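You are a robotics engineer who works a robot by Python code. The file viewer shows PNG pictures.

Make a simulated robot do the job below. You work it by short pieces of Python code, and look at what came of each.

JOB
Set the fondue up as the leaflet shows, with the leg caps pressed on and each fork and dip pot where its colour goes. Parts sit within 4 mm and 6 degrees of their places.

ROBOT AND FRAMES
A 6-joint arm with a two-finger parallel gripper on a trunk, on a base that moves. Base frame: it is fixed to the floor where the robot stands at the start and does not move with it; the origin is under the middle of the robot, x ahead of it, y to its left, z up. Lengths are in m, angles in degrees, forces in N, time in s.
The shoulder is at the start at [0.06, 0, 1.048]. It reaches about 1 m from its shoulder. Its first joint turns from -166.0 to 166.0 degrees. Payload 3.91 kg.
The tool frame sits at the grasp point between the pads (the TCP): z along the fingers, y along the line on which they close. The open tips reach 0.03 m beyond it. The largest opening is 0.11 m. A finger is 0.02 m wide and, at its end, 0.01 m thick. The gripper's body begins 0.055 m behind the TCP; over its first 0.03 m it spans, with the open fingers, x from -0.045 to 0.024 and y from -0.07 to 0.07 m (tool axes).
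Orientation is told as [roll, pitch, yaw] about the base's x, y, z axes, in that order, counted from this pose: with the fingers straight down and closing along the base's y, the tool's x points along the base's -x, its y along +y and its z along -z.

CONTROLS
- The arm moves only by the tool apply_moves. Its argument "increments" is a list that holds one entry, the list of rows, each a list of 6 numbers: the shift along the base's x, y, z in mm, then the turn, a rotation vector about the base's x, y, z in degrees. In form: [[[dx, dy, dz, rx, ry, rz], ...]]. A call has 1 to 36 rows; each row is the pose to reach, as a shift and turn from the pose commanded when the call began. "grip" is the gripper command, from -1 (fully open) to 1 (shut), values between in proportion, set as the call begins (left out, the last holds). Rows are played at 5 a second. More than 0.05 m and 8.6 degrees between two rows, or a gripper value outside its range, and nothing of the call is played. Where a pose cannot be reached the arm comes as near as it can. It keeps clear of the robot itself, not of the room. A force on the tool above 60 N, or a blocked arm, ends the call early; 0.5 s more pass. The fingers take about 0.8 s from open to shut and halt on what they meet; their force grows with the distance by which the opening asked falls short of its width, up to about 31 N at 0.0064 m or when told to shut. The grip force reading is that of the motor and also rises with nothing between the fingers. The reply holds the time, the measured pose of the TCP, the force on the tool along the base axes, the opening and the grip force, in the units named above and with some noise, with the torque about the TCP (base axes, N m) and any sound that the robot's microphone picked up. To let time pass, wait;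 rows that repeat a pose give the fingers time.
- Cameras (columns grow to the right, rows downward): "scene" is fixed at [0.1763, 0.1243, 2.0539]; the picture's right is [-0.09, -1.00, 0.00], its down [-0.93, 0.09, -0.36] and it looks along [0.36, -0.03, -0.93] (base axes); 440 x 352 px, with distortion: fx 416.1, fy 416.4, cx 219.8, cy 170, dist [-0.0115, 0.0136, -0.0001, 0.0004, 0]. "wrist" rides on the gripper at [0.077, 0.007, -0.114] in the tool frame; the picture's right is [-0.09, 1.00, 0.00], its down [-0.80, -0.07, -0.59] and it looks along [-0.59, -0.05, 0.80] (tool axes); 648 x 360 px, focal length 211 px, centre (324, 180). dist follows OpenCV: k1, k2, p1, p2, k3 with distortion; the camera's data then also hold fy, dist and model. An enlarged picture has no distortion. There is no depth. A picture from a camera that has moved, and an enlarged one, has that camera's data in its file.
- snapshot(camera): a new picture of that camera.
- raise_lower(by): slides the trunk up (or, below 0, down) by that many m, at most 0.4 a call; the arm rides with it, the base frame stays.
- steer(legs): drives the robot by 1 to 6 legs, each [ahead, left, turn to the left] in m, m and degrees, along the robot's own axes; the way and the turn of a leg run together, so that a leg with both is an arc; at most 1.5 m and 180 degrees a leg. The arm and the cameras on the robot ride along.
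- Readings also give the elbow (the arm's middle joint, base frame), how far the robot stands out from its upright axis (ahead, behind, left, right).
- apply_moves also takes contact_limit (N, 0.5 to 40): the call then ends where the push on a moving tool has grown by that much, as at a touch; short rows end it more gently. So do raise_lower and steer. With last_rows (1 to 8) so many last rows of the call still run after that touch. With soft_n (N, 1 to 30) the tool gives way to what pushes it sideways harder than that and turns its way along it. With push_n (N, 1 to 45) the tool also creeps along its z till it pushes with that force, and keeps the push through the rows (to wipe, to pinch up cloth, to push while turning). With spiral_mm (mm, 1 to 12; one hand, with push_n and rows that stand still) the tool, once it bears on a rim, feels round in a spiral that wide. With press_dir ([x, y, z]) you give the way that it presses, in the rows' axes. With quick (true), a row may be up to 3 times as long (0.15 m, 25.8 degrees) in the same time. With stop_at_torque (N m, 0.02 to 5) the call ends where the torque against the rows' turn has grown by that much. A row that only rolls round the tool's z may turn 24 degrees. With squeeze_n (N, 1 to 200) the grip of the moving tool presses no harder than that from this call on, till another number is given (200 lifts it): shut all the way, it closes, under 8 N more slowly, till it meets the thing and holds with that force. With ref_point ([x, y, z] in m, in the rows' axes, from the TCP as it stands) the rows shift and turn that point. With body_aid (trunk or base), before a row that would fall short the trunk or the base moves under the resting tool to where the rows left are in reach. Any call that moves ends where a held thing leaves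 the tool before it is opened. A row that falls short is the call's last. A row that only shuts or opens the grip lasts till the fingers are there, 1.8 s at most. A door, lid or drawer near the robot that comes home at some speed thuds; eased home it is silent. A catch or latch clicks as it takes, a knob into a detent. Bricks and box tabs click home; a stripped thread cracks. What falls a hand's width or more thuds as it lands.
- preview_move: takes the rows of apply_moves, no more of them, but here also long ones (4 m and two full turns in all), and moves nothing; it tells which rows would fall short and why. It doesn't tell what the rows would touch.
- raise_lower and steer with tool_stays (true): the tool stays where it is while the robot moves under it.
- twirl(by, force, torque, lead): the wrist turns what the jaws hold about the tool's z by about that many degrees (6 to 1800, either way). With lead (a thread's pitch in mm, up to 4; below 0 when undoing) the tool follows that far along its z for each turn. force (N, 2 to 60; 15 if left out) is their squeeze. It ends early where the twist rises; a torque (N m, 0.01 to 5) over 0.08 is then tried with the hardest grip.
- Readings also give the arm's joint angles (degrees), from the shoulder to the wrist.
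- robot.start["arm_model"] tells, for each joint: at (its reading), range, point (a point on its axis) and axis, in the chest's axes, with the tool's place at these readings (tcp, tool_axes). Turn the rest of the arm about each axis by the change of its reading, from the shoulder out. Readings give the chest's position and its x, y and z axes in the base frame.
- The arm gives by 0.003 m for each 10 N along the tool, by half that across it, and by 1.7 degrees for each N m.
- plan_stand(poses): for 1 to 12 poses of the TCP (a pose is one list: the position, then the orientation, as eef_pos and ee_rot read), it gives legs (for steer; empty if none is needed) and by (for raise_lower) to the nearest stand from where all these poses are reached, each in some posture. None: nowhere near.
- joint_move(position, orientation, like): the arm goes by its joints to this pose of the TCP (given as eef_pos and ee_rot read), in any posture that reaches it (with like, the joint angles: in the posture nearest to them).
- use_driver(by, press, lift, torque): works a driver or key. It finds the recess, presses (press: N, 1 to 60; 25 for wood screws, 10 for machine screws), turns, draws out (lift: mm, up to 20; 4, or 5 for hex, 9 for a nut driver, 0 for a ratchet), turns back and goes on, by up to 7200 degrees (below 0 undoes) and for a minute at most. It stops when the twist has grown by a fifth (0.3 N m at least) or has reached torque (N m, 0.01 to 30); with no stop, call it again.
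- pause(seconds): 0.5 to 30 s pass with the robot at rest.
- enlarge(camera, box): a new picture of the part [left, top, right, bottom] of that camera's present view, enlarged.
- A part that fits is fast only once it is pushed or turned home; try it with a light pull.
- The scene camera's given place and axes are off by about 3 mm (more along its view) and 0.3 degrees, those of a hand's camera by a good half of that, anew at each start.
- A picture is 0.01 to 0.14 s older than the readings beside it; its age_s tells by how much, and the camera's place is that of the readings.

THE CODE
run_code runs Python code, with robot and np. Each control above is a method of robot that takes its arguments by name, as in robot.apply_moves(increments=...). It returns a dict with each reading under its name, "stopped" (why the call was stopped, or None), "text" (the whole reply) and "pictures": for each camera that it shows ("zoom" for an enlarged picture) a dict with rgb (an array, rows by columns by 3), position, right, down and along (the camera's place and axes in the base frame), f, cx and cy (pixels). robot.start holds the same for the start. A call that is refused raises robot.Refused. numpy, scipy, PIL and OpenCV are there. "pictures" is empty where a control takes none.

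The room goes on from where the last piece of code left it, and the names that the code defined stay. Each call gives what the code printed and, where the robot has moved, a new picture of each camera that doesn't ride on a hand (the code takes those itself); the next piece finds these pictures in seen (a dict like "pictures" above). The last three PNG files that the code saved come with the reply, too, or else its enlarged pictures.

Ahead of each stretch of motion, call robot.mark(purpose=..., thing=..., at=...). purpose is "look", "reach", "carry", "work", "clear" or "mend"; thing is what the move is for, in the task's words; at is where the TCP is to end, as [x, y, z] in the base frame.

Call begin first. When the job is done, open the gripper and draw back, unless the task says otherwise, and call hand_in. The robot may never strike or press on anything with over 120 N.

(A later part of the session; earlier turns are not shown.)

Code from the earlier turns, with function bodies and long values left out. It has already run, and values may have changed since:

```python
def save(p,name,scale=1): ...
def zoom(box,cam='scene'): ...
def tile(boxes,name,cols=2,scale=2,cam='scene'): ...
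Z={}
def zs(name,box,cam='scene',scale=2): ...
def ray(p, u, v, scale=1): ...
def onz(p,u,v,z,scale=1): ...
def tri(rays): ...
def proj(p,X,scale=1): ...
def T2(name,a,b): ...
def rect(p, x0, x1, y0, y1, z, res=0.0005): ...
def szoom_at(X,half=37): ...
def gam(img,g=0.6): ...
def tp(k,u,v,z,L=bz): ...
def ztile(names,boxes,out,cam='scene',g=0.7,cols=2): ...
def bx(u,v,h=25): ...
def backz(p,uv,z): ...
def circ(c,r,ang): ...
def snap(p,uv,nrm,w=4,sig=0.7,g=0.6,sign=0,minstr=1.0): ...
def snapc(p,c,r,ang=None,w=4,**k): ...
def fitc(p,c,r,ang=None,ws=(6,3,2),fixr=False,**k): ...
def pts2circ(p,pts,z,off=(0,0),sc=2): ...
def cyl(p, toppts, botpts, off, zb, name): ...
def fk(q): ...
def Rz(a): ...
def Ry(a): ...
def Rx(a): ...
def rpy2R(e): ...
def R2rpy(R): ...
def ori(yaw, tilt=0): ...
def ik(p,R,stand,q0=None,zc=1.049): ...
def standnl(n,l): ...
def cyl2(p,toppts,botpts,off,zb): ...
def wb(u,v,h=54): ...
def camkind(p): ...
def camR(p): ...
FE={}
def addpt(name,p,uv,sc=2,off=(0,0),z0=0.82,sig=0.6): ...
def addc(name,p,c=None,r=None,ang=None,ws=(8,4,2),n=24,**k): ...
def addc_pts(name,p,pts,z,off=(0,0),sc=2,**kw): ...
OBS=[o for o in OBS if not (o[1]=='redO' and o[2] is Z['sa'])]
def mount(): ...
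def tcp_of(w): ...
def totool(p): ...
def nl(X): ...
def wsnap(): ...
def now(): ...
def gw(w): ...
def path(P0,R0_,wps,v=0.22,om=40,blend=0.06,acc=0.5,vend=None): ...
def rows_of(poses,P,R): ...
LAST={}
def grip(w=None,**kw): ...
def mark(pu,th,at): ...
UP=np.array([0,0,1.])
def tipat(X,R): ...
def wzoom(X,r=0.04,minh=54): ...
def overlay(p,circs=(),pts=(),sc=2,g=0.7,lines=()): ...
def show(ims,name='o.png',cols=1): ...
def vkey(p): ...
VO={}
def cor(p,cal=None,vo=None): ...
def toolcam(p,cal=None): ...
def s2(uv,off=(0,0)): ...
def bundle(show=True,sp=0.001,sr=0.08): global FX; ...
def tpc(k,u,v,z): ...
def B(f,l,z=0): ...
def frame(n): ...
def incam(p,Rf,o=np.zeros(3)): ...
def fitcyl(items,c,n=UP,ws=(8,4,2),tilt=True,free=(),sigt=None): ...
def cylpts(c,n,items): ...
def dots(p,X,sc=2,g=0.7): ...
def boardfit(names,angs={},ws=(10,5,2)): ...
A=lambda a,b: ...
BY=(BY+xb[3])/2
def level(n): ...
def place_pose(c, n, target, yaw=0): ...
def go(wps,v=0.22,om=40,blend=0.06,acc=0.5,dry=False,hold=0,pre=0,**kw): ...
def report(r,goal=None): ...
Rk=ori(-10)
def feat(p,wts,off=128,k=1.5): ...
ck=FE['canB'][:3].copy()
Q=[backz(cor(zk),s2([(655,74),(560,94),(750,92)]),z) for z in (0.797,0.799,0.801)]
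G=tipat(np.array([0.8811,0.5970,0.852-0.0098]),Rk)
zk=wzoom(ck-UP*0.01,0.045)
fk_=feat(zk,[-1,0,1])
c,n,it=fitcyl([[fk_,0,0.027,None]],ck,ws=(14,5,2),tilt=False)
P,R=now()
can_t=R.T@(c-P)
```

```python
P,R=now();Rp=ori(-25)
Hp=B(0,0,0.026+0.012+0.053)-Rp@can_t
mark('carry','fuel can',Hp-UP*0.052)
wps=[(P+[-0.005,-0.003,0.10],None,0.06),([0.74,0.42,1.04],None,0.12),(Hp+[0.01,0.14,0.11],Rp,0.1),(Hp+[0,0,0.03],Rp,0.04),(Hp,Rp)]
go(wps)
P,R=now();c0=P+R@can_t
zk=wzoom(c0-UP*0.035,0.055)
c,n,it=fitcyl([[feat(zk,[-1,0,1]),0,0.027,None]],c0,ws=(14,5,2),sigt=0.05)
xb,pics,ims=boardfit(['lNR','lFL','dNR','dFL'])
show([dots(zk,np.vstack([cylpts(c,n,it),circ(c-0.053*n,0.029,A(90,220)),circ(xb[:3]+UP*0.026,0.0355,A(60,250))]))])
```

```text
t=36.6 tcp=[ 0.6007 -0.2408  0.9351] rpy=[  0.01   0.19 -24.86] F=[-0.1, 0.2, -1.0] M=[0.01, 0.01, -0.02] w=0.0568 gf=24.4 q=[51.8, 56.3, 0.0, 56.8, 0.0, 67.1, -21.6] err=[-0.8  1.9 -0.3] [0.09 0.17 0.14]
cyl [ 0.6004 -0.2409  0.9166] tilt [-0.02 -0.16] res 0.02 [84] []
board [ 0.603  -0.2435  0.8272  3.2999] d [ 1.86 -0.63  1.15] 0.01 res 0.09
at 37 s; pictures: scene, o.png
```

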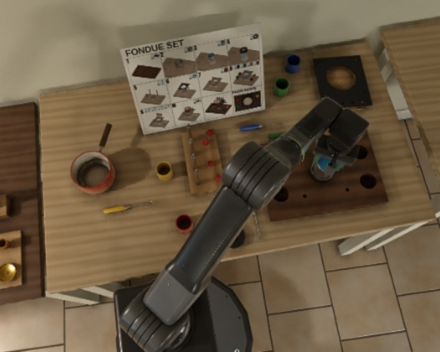

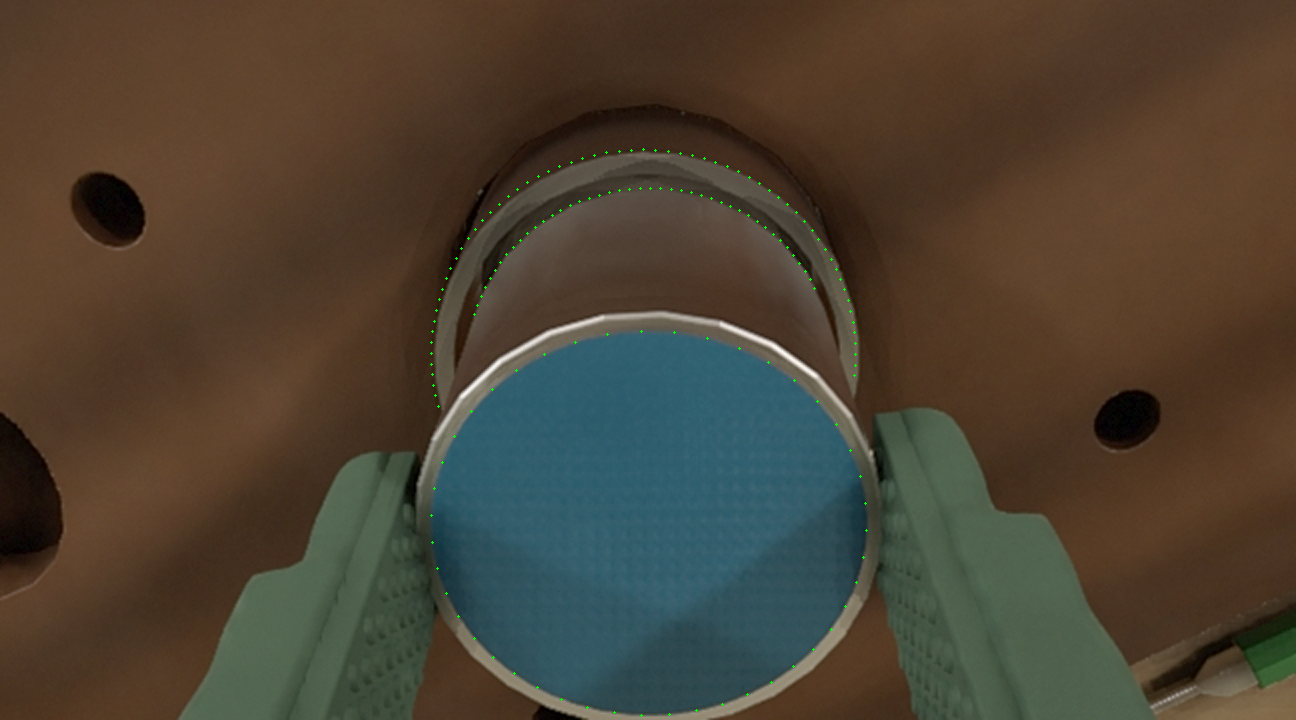

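```python
bot=c-0.053*n;T=xb[:3].copy()
P1,R1=place_pose(bot,n,T+UP*0.029);P2,_=place_pose(bot,n,T-UP*0.017)
mark('carry','fuel can',P2+UP*0.002)
go([(P1,R1,0.004),(P2,R1)],v=0.05,contact_limit=4)
P,R=now();c0=P+R@can_t
zk=wzoom(c0-UP*0.02,0.055)
c,n,it=fitcyl([[feat(zk,[-1,0,1]),0,0.027,None]],c0,ws=(14,5,2),sigt=0.05)
xb,pics,ims=boardfit(['lNR','lFL','dNR'])
print('can top - board',(c-xb[:3])*1000)
show([dots(zk,np.vstack([cylpts(c,n,it),circ(xb[:3]+UP*0.026,0.0355,A(60,250))]))])
```

```text
t=39.6 tcp=[ 0.6016 -0.244   0.8824] rpy=[ -0.07   0.23 -24.88] F=[1.4, -0.2, 1.0] M=[-0.05, 0.01, 0.02] w=0.0568 gf=24.0 q=[51.8, 60.6, 0.0, 57.2, -0.1, 62.3, -21.5] err=[-1.6 -0.7  0.6] [ 0.11  0.04 -0.02]
  >> ["stopped in row 6: the force on the tool changed by as much as was asked; the commanded pose now lies on the row's line, as far along as the tool got"]
cyl [ 0.6012 -0.2441  0.8639] tilt [ 0.17 -0.17] res 0.016 [90] []
board [ 0.6009 -0.2434  0.8252  3.2961] d [-0.16 -0.57 -0.94] 0.01 res 0.083
can top - board [ 0.3134 -0.6835 38.7255]
at 40 s; pictures: scene, o.png
```

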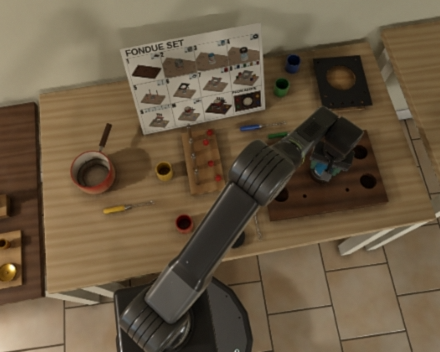

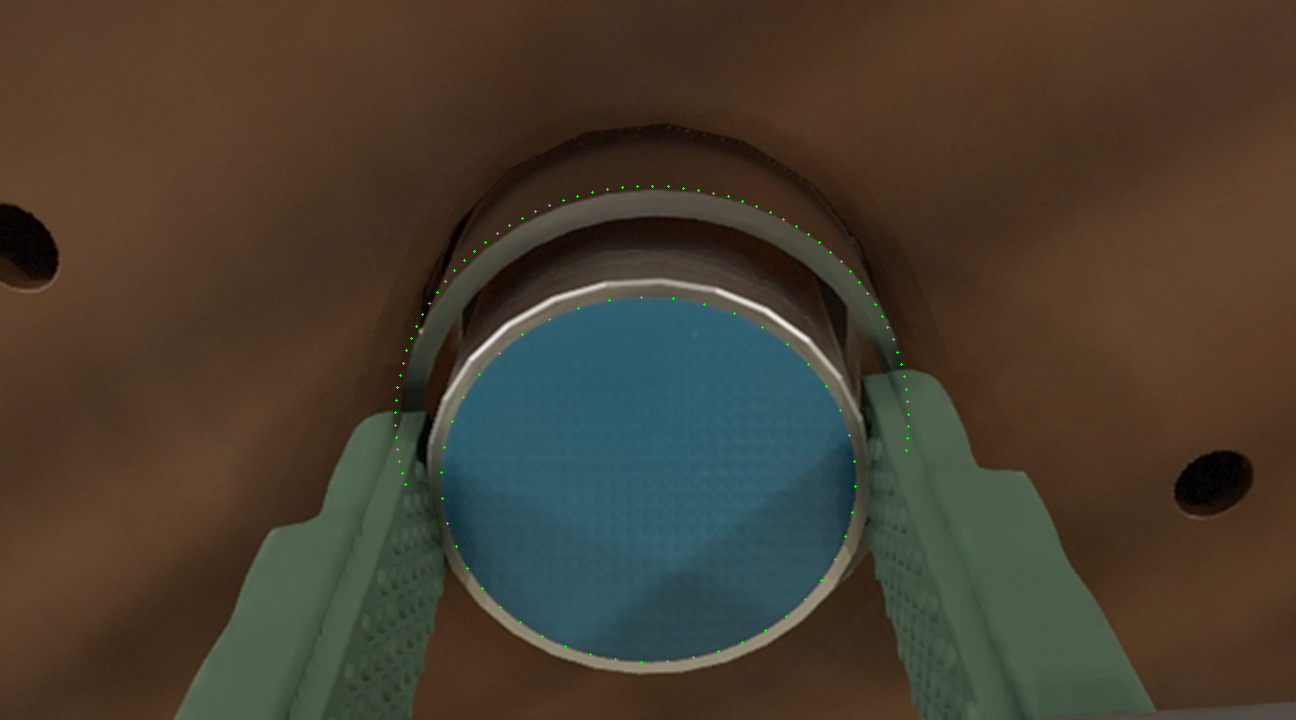

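```python
P,R=now()
mark('clear','fuel can',P+UP*0.04)
grip(0.086)
Rr=ori(-25);rP=FE['ringO'][:3].copy();G=tipat(rP-UP*0.0135,Rr);Hh=G+UP*0.04
mark('reach','burner ring',G)
wps=[(P+UP*0.06,None,0.05),(Hh+[0.01,-0.02,0.06],Rr,0.06),(Hh,Rr)]
go(wps,dry=True);go(wps)
zr=wzoom(rP-UP*0.005,0.045)
c,n,it=fitcyl([[zr,0,0.0345,np.r_[A(-110,45)]],[zr,0,0.0155,A(70,250)],[zr,-0.017,0.0345,A(100,210)]],rP,ws=(14,6,3,2),tilt=False,free=[(1,'r'),(2,'dz')])
show([dots(zr,cylpts(c,n,it))])
```

```text
t=40.3 tcp=[ 0.6017 -0.2436  0.8823] rpy=[ -0.05   0.31 -24.87] F=[-0.2, 0.0, 0.0] M=[-0.01, -0.01, 0.0] w=0.0861 gf=0.0 q=[51.8, 60.7, 0.0, 57.2, -0.1, 62.4, -21.5]
  >> ['mean force: [-0.07, -0.46, 0.21]']
13 every row is in reach
t=43.9 tcp=[0.4292 0.054  0.8753] rpy=[  0.03  -0.4  -24.88] F=[0.2, 0.2, 0.0] M=[0.0, 0.01, 0.01] w=0.0861 gf=0.1 q=[37.4, 34.8, 0.0, 121.3, 0.4, 23.6, -7.5] err=[0.3 1.6 2.9] [-0.15 -0.38  0.12]
cyl [0.429  0.0529 0.8168] tilt [0. 0.] res 0.028 [52, 60, 37] [ 15.92 -17.69]
at 44 s; pictures: scene, o.png
```

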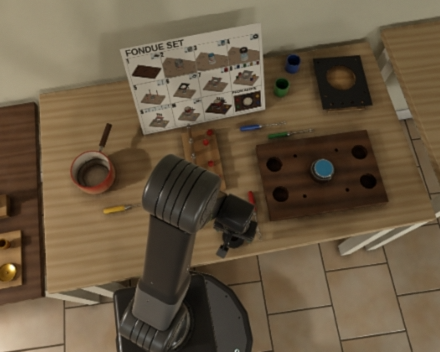

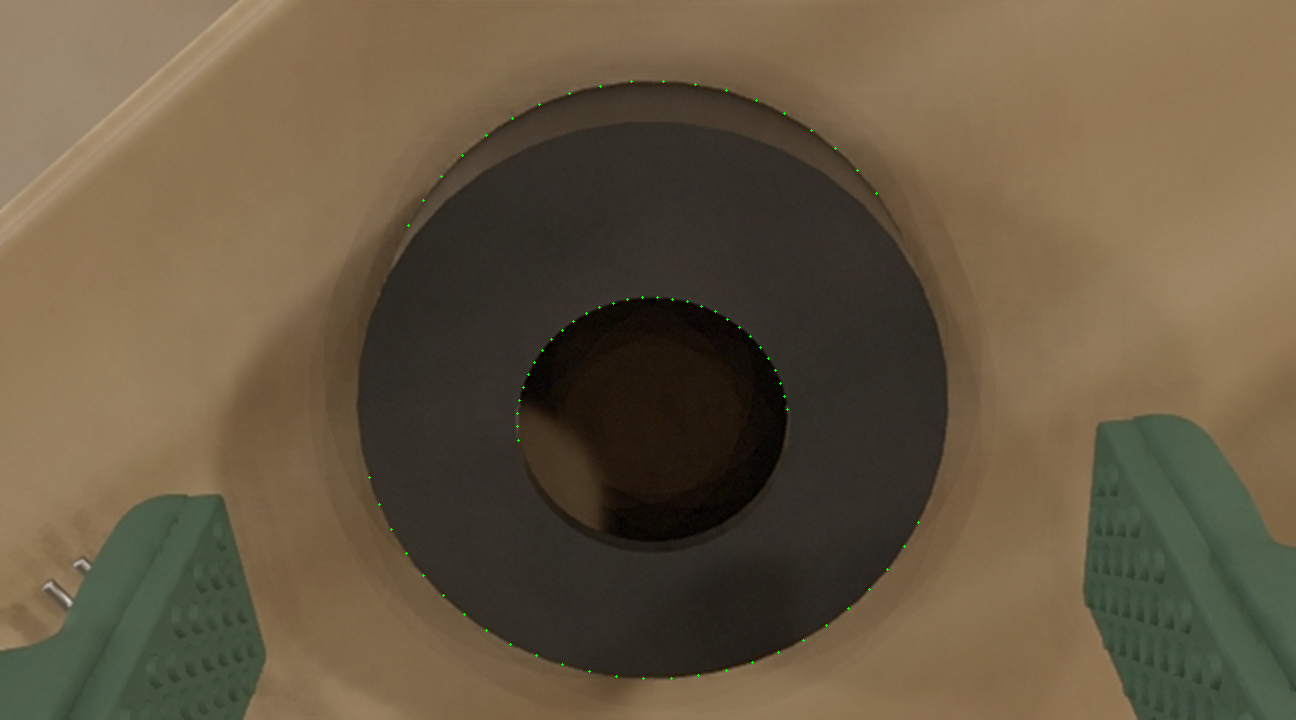

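```python
G=tipat(c-UP*0.013,Rr)
mark('reach','burner ring',G)
go([(G,Rr)],v=0.1)
grip(None,squeeze_n=25)
P,R=now()
Hp=B(0,0,0.0387+0.008+0.0177)+UP*0.017
mark('carry','burner ring',Hp-UP*0.024)
wps=[(P+UP*0.09,None,0.06),(Hp+UP*0.03,Rr,0.05),(Hp,Rr)]
go(wps)
P,R=now();c0=P+R@np.array([0,0,0.017])
zr=wzoom(c0-UP*0.02,0.055)
c,n,it=fitcyl([[zr,0,0.0345,A(-100,50)],[zr,0,0.0159,A(70,250)],[zr,-0.0177,0.0345,A(100,210)]],c0,ws=(14,6,3,2),sigt=0.03)
xb,pics,ims=boardfit(['lNR','lFL','dNR','dFL'])
show([dots(zr,np.vstack([cylpts(c,n,it),circ(xb[:3]+UP*0.026,0.0355,A(60,250))]))])
```

```text
t=45.0 tcp=[0.4293 0.0515 0.832 ] rpy=[  0.09  -0.15 -25.45] F=[-0.7, 0.3, 0.2] M=[-0.02, -0.01, 0.01] w=0.0861 gf=0.1 q=[37.7, 42.8, 0.0, 121.4, 0.6, 15.7, -7.6] err=[ 0.3 -1.3 -1.8] [ 0.02 -0.17 -0.45]
t=46.5 tcp=[0.4279 0.0521 0.832 ] rpy=[  0.04  -0.03 -25.45] F=[-0.9, -1.0, 0.7] M=[-0.03, -0.05, -0.01] w=0.0685 gf=24.8 q=[37.6, 42.8, 0.0, 121.3, 0.5, 15.9, -7.4]
  >> ['mean force: [-0.19, -0.03, 0.57]']
t=50.2 tcp=[ 0.6012 -0.2452  0.9089] rpy=[ -0.21   0.07 -24.95] F=[0.4, 0.0, -0.3] M=[-0.02, 0.03, -0.01] w=0.0685 gf=24.6 q=[51.8, 58.6, 0.0, 56.7, -0.2, 64.7, -21.5] err=[ 0.1 -2.3  1.4] [-0.16  0.15  0.05]
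cyl [ 0.6014 -0.2455  0.8932] tilt [0.4  0.32] res 0.031 [50, 60, 25] []
board [ 0.6011 -0.244   0.8264  3.2507] d [ 0.02 -1.16  0.34] -0.04 res 0.088
at 50 s; pictures: scene, o.png
```

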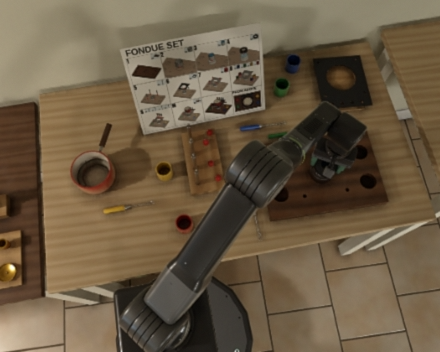

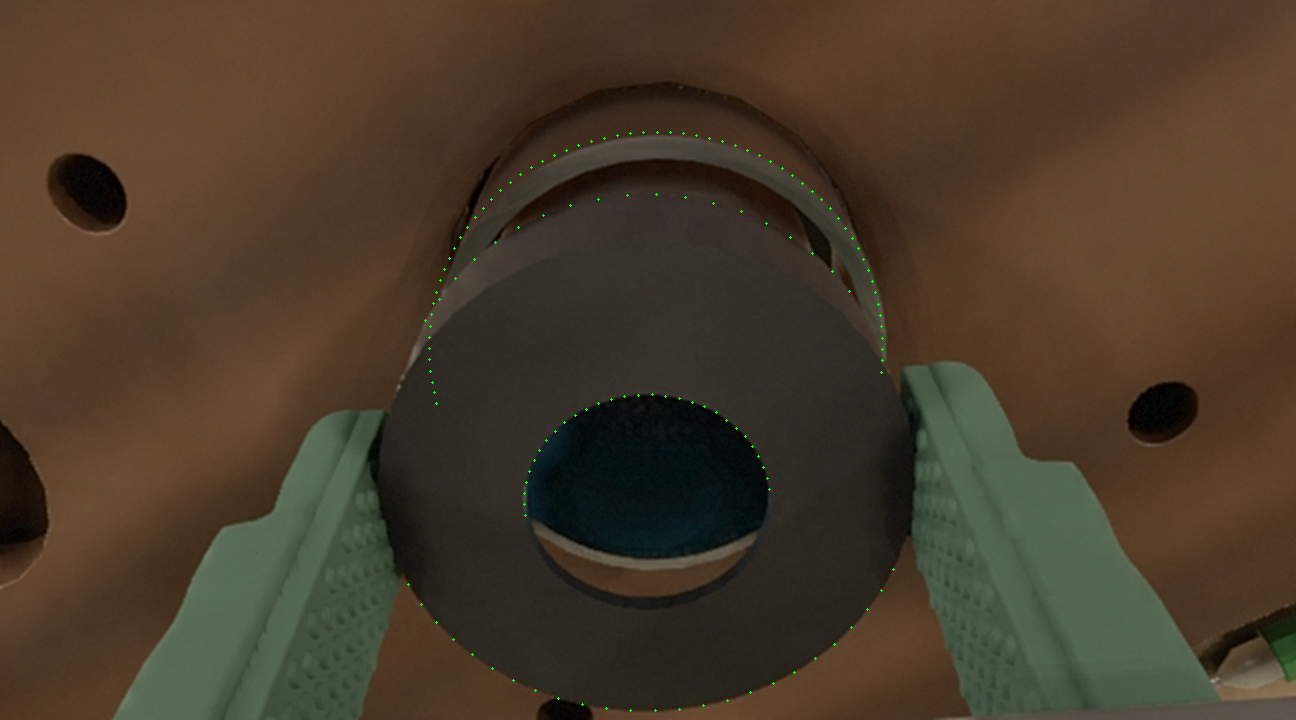

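```python
bot=c-0.0177*n;T=xb[:3]+[0.0003,-0.0005,0]
P1,R1=place_pose(bot,n,T+UP*0.041);P2,_=place_pose(bot,n,T+UP*0.020)
mark('carry','burner ring',P2+UP*0.005)
P,R=now();rt=R.T@(c-P)
go([(P1,R1,0.003),(P2,R1)],v=0.04,contact_limit=5)
P,R=now();c0=P+R@rt
zr=wzoom(c0-UP*0.015,0.05)
c,n,it=fitcyl([[zr,0,0.0345,A(-100,50)],[zr,0,0.0159,A(70,250)]],c0,ws=(14,6,3,2),sigt=0.03)
xb,pics,ims=boardfit(['lNR','lFL','dNR'])
print('ring top - board',(c-xb[:3])*1000)
show([dots(zr,np.vstack([cylpts(c,n,it),circ(xb[:3]+UP*0.026,0.0355,A(60,250))]))])
```

```text
t=52.0 tcp=[ 0.6021 -0.2437  0.8867] rpy=[  0.47  -0.16 -24.92] F=[0.1, -0.2, 0.6] M=[-0.01, 0.04, -0.03] w=0.0685 gf=24.5 q=[51.9, 60.4, 0.0, 57.1, 0.5, 62.5, -21.9] err=[1.  0.6 6.8] [ 0.21 -0.1   0.03]
  >> ["stopped in row 5: the force on the tool changed by as much as was asked; the commanded pose now lies on the row's line, as far along as the tool got"]
cyl [ 0.6024 -0.2439  0.8709] tilt [-0.2  -0.19] res 0.025 [50, 60] []
board [ 0.6012 -0.2435  0.8269  3.2298] d [ 0.14 -0.71  0.79] -0.06 res 0.079
ring top - board [ 1.2196 -0.3387 44.0185]
at 52 s; pictures: scene, o.png
```

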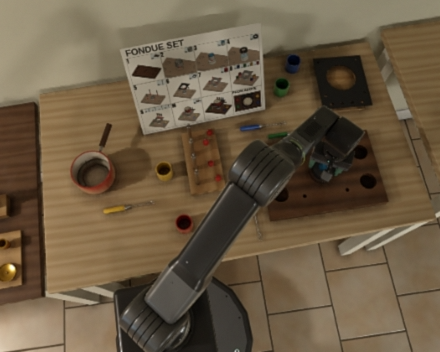

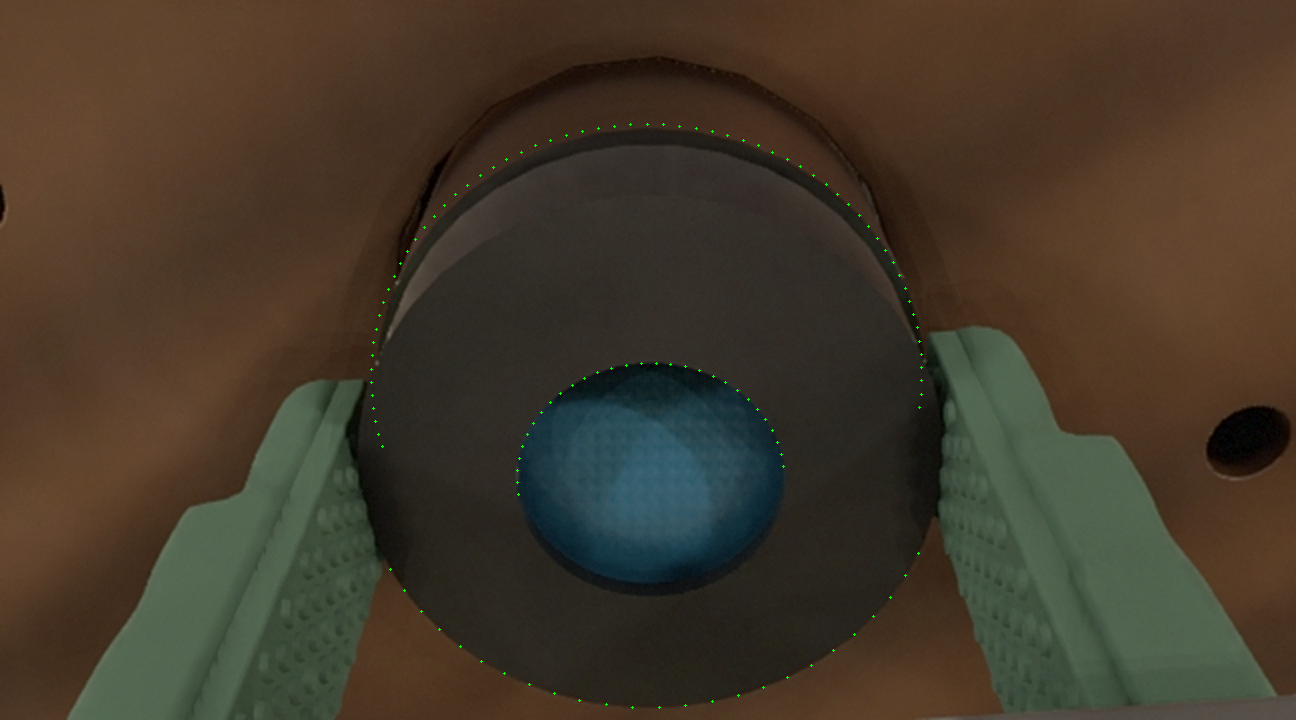

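```python
P,R=now()
mark('clear','burner ring',P+UP*0.04)
grip(0.084)
Rl=ori(BY);t1=FE['tip1'].copy();G=tipat(t1-UP*0.045,Rl);Hh=G+UP*0.058
mark('reach','leg',G)
wps=[(P+UP*0.08,None,0.06),(Hh+[0,-0.05,0.015],Rl,0.05),(Hh,Rl)]
go(wps)
save(LAST['w'],'w.png',2)
zl=wzoom(t1-UP*0.035,0.03)
show([overlay(zl,[np.r_[t1-UP*0.015,0.006],np.r_[t1[:2],0.8215,0.006]],[t1])])
```

```text
t=52.8 tcp=[ 0.6015 -0.2436  0.8865] rpy=[  0.46  -0.15 -24.79] F=[0.6, -0.1, -0.4] M=[-0.02, 0.01, 0.0] w=0.084 gf=0.1 q=[51.9, 60.5, 0.0, 57.0, 0.5, 62.6, -22.0]
  >> ['mean force: [-0.02, 0.06, 0.15]']
t=56.5 tcp=[0.6032 0.1491 0.982 ] rpy=[-0.23  0.04  3.29] F=[0.3, -0.1, 1.0] M=[0.02, 0.03, -0.01] w=0.084 gf=0.0 q=[13.4, 28.6, 0.0, 99.9, -0.2, 51.6, -11.2] err=[-0.7  2.5  0.9] [-0.23  0.02 -0.  ]
at 56 s; pictures: scene, w.png, o.png
```

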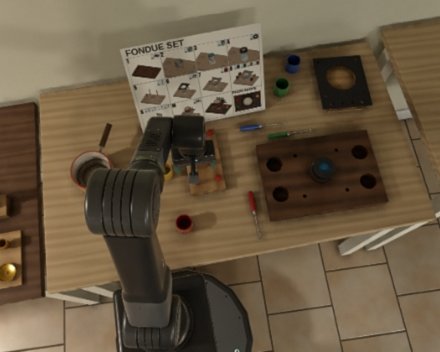

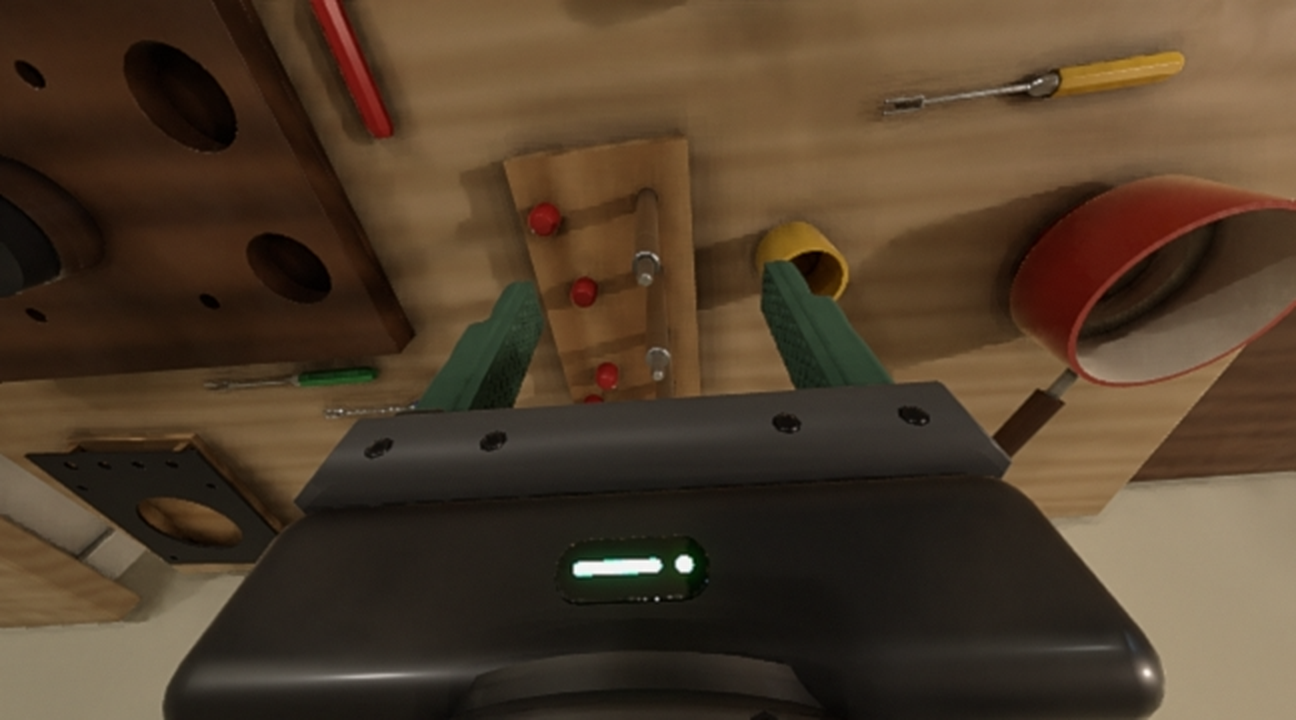

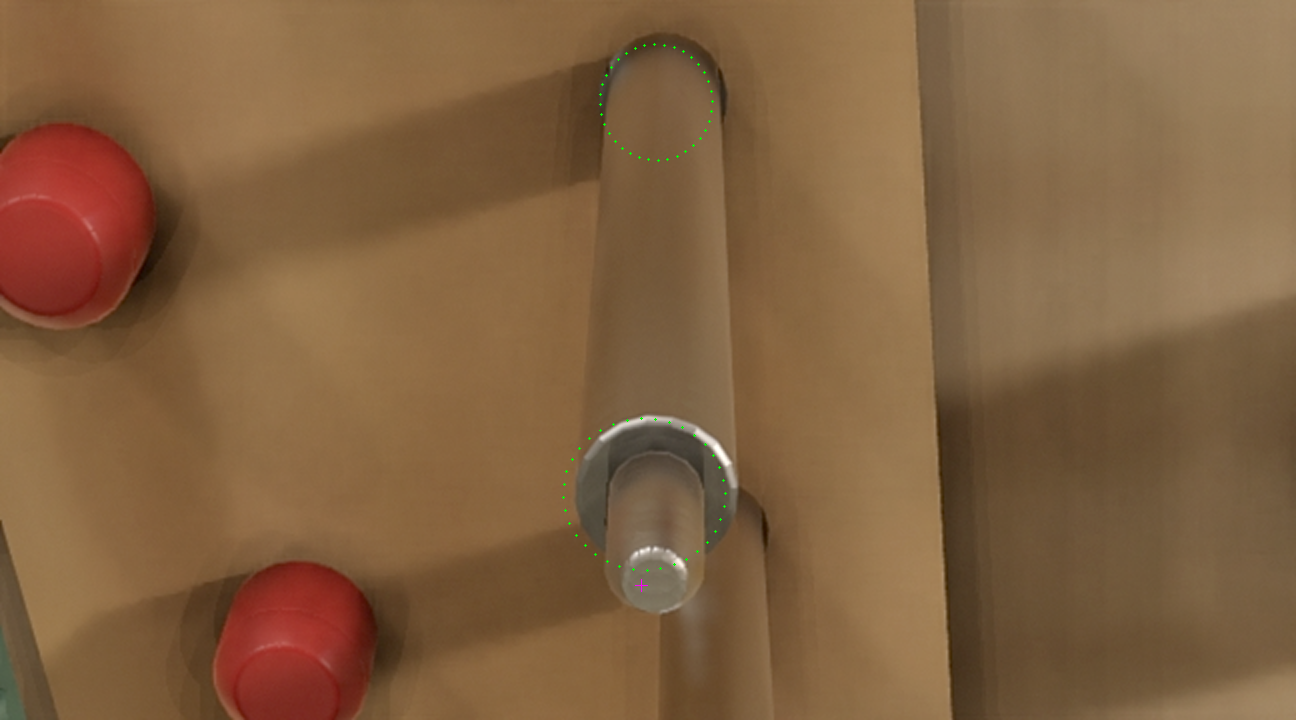

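```python
c,n,it=fitcyl([[zl,0,0.006,A(100,260)],[zl,0.015,0.0021,A(-80,80)]],t1-UP*0.015+[0,0.0009,0],ws=(3,2),tilt=False,free=[(1,'r'),(1,'dz')]) if False else (None,None,None)
q=cor(zl)
print(pts2circ(q,[(576,490),(657,415),(738,490),(590,445),(722,445)],0.9228),pts2circ(q,[(623,580),(655,549),(688,580),(655,612)],0.9378),pts2circ(q,[(609,490),(657,451),(704,490)],0.9228))
sh1=pts2circ(q,[(576,490),(657,415),(738,490),(590,445),(722,445)],0.9228)[0]
ztile(['v1','v2','v3','v4'],[wb(70,250,70),wb(54,115),wb(152,192),wb(515,45,85)],'a.png',cam='wrist')
Z['v5']=zoom(wb(585,140,75),'wrist');Z['v6']=zoom(wb(175,35,60),'wrist');Z['v7']=zoom(wb(295,150,100),'wrist')
```

```text
(array([0.6038, 0.1475, 0.9228]), np.float64(0.006037189201634824)) (array([0.6038, 0.1476, 0.9378]), np.float64(0.0023229706740088138)) (array([0.6042, 0.1475, 0.9228]), np.float64(0.0035646652578219186))
at 56 s; pictures: none, as the robot has not moved
```

View /workdir/runs/start0/a.png

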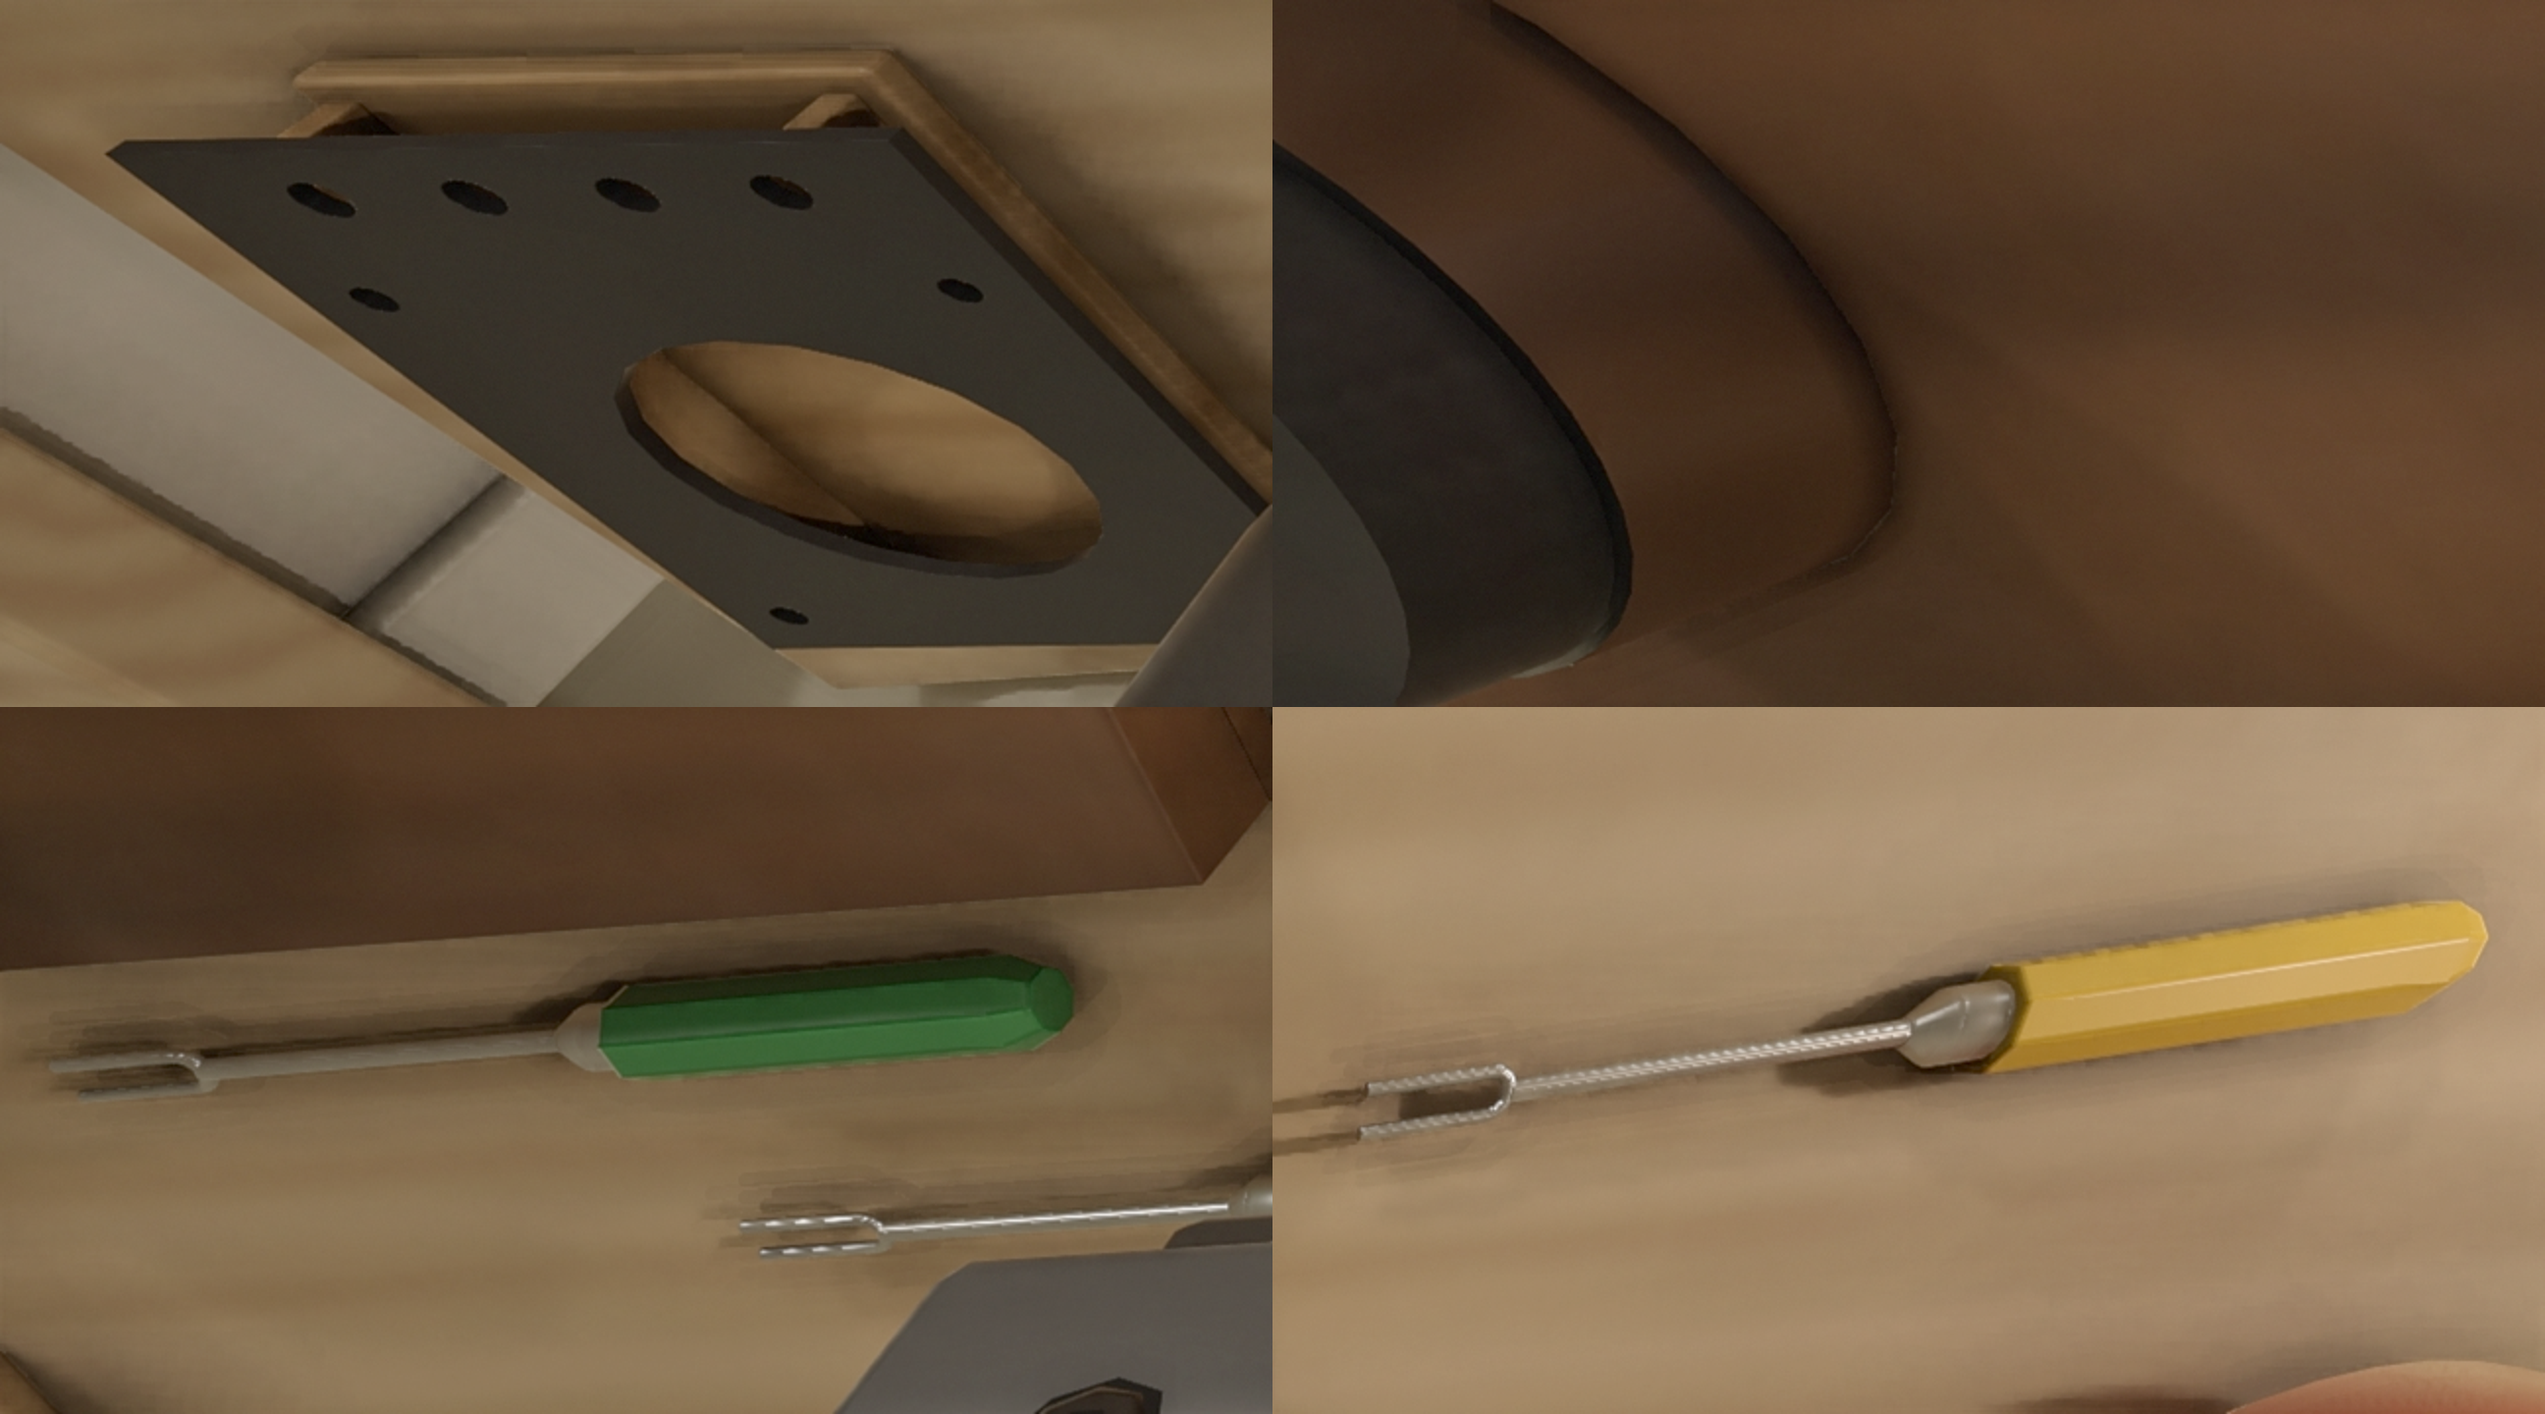

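```python
G=tipat(sh1-UP*0.032,Rl)
mark('reach','leg',G)
go([(G,Rl)],v=0.1,grip=gw(0.032))
grip(None,squeeze_n=200)
P,R=now()
mark('carry','leg',B(.068,-.068,0.10))
go([(P+UP*0.095,None)],v=0.15)
P,R=now()
zl=wzoom(P-UP*0.06,0.02)
show([overlay(zl,[np.r_[P+R@[0,0,-0.002],0.006],np.r_[P+R@[0,0,0.118],0.006]])])
```

```text
t=58.0 tcp=[0.6051 0.1456 0.9188] rpy=[ 0.32 -0.05  3.29] F=[-0.5, 0.5, -0.3] M=[0.02, -0.01, 0.02] w=0.0321 gf=0.0 q=[14.0, 35.7, 0.0, 102.3, 0.5, 42.0, -12.2] err=[ 1.3 -1.9 -2. ] [ 0.32 -0.03 -0.  ]
t=58.5 tcp=[0.6062 0.1466 0.9191] rpy=[0.34 0.01 3.25] F=[0.1, -1.0, 0.8] M=[-0.04, 0.01, -0.03] w=0.0109 gf=30.9 q=[13.9, 35.8, 0.0, 102.1, 0.4, 42.3, -12.1]
  >> ['mean force: [0.07, 0.09, -0.1]']
t=59.9 tcp=[0.607  0.1449 1.0156] rpy=[0.21 0.09 3.28] F=[0.4, -0.1, -0.6] M=[-0.01, -0.03, 0.01] w=0.0109 gf=31.5 q=[13.9, 25.6, 0.0, 97.1, 0.4, 57.5, -12.0] err=[ 0.7 -1.6  1.4] [-0.14  0.08  0.03]
at 60 s; pictures: scene, o.png
```

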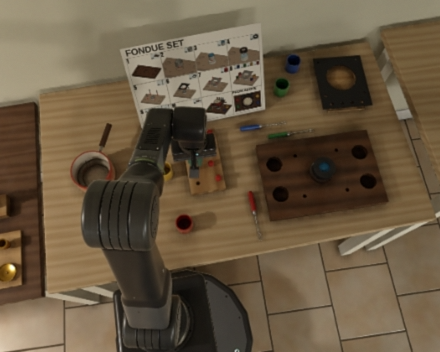

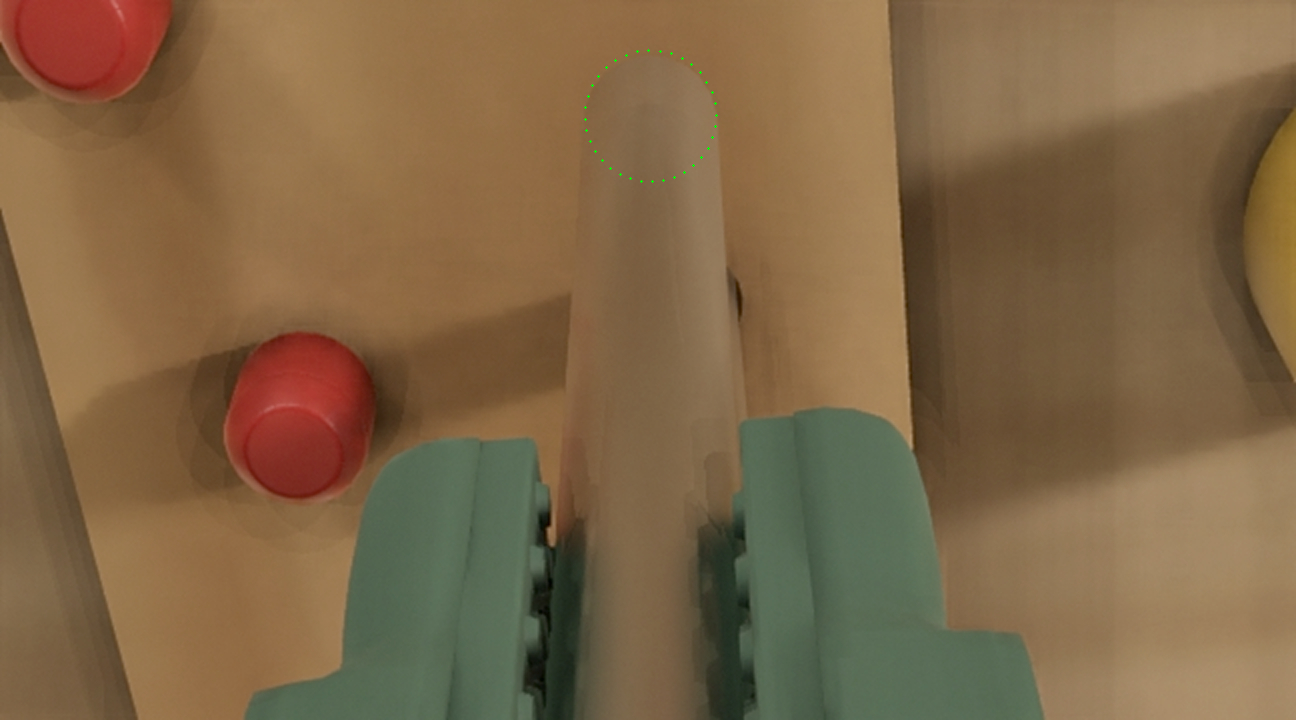

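```python
mark('carry','leg',B(.068,-.068,0.10))
r=robot.steer(legs=[[0.0,-0.40,0.0]]);report(r);print(r['robot x, y, heading'],r['chest position'],nl(r['chest position']))
save(LAST['w'],'w.png',2)
```

```text
t=62.7 tcp=[ 0.6422 -0.2625  1.0148] rpy=[0.24 0.16 3.07] F=[0.2, -0.5, -0.6] M=[-0.02, 0.01, -0.01] w=0.0109 gf=30.8 q=[13.9, 25.6, 0.0, 97.1, 0.4, 57.5, -12.0]
[0.1845, -0.1381, 5.2] [0.1843, -0.1392, 1.0492] [ 0.1704 -0.1559  1.0492]
at 63 s; pictures: scene, w.png
```

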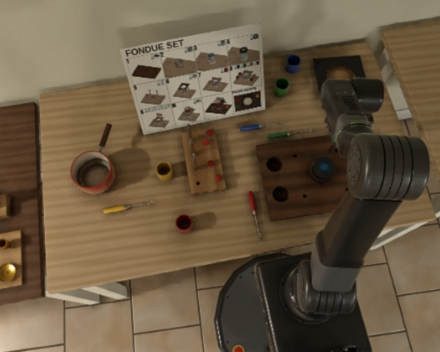

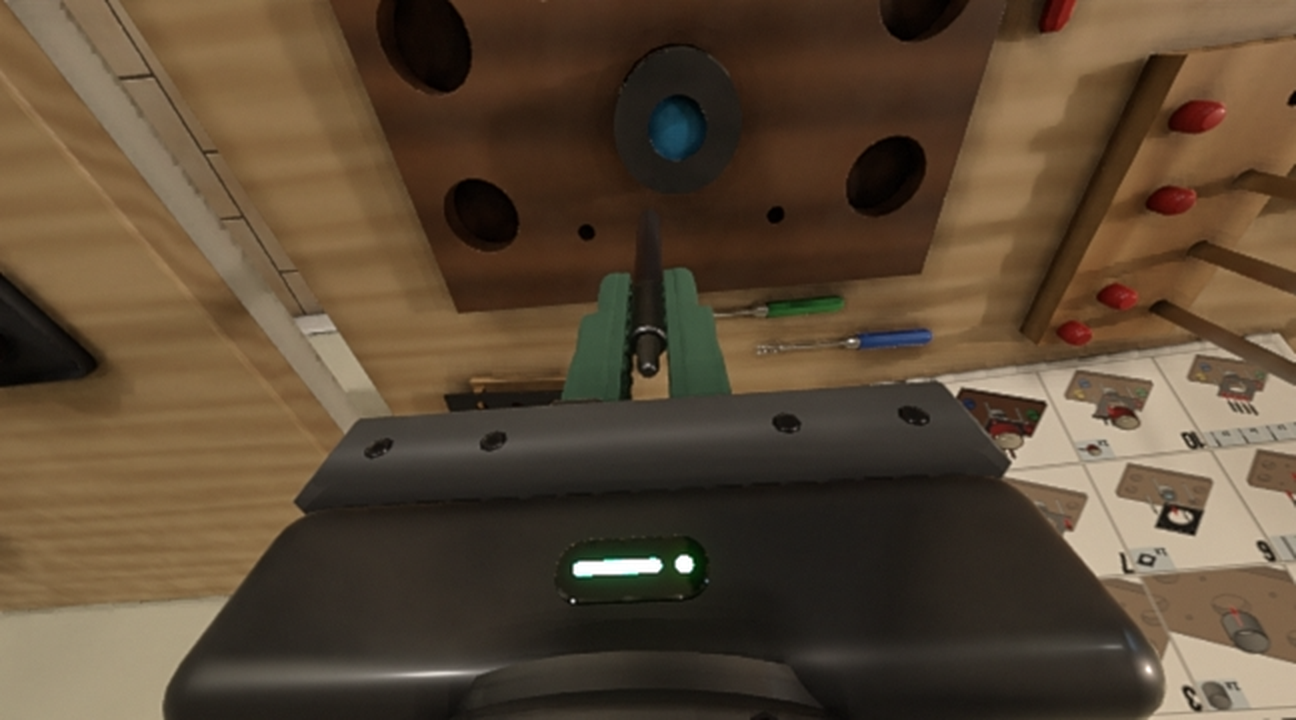

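```python
stB=[0.1843,-0.1392,5.2]
xb,pics,ims=boardfit(['lFR','lFL','dFR','dFL'],ws=(14,6,3,2))
P,R=now()
zl=wzoom(P-UP*0.09,0.012);zt=wzoom(P+UP*0.0,0.012)
Z['v8']=zoom(wb(405,165,70),'wrist')
show([overlay(zl,[np.r_[P+R@[0,0,0.118],0.006]],g=0.5),overlay(zt,[np.r_[P+R@[0,0,-0.002],0.006],np.r_[P+R@[0,0,-0.017],0.0023]],g=0.5)])
```

```text
board [ 0.6006 -0.2442  0.8266  3.3257] d [-0.52 -1.38  0.49] 0.04 res 0.089
at 63 s; pictures: o.png
```

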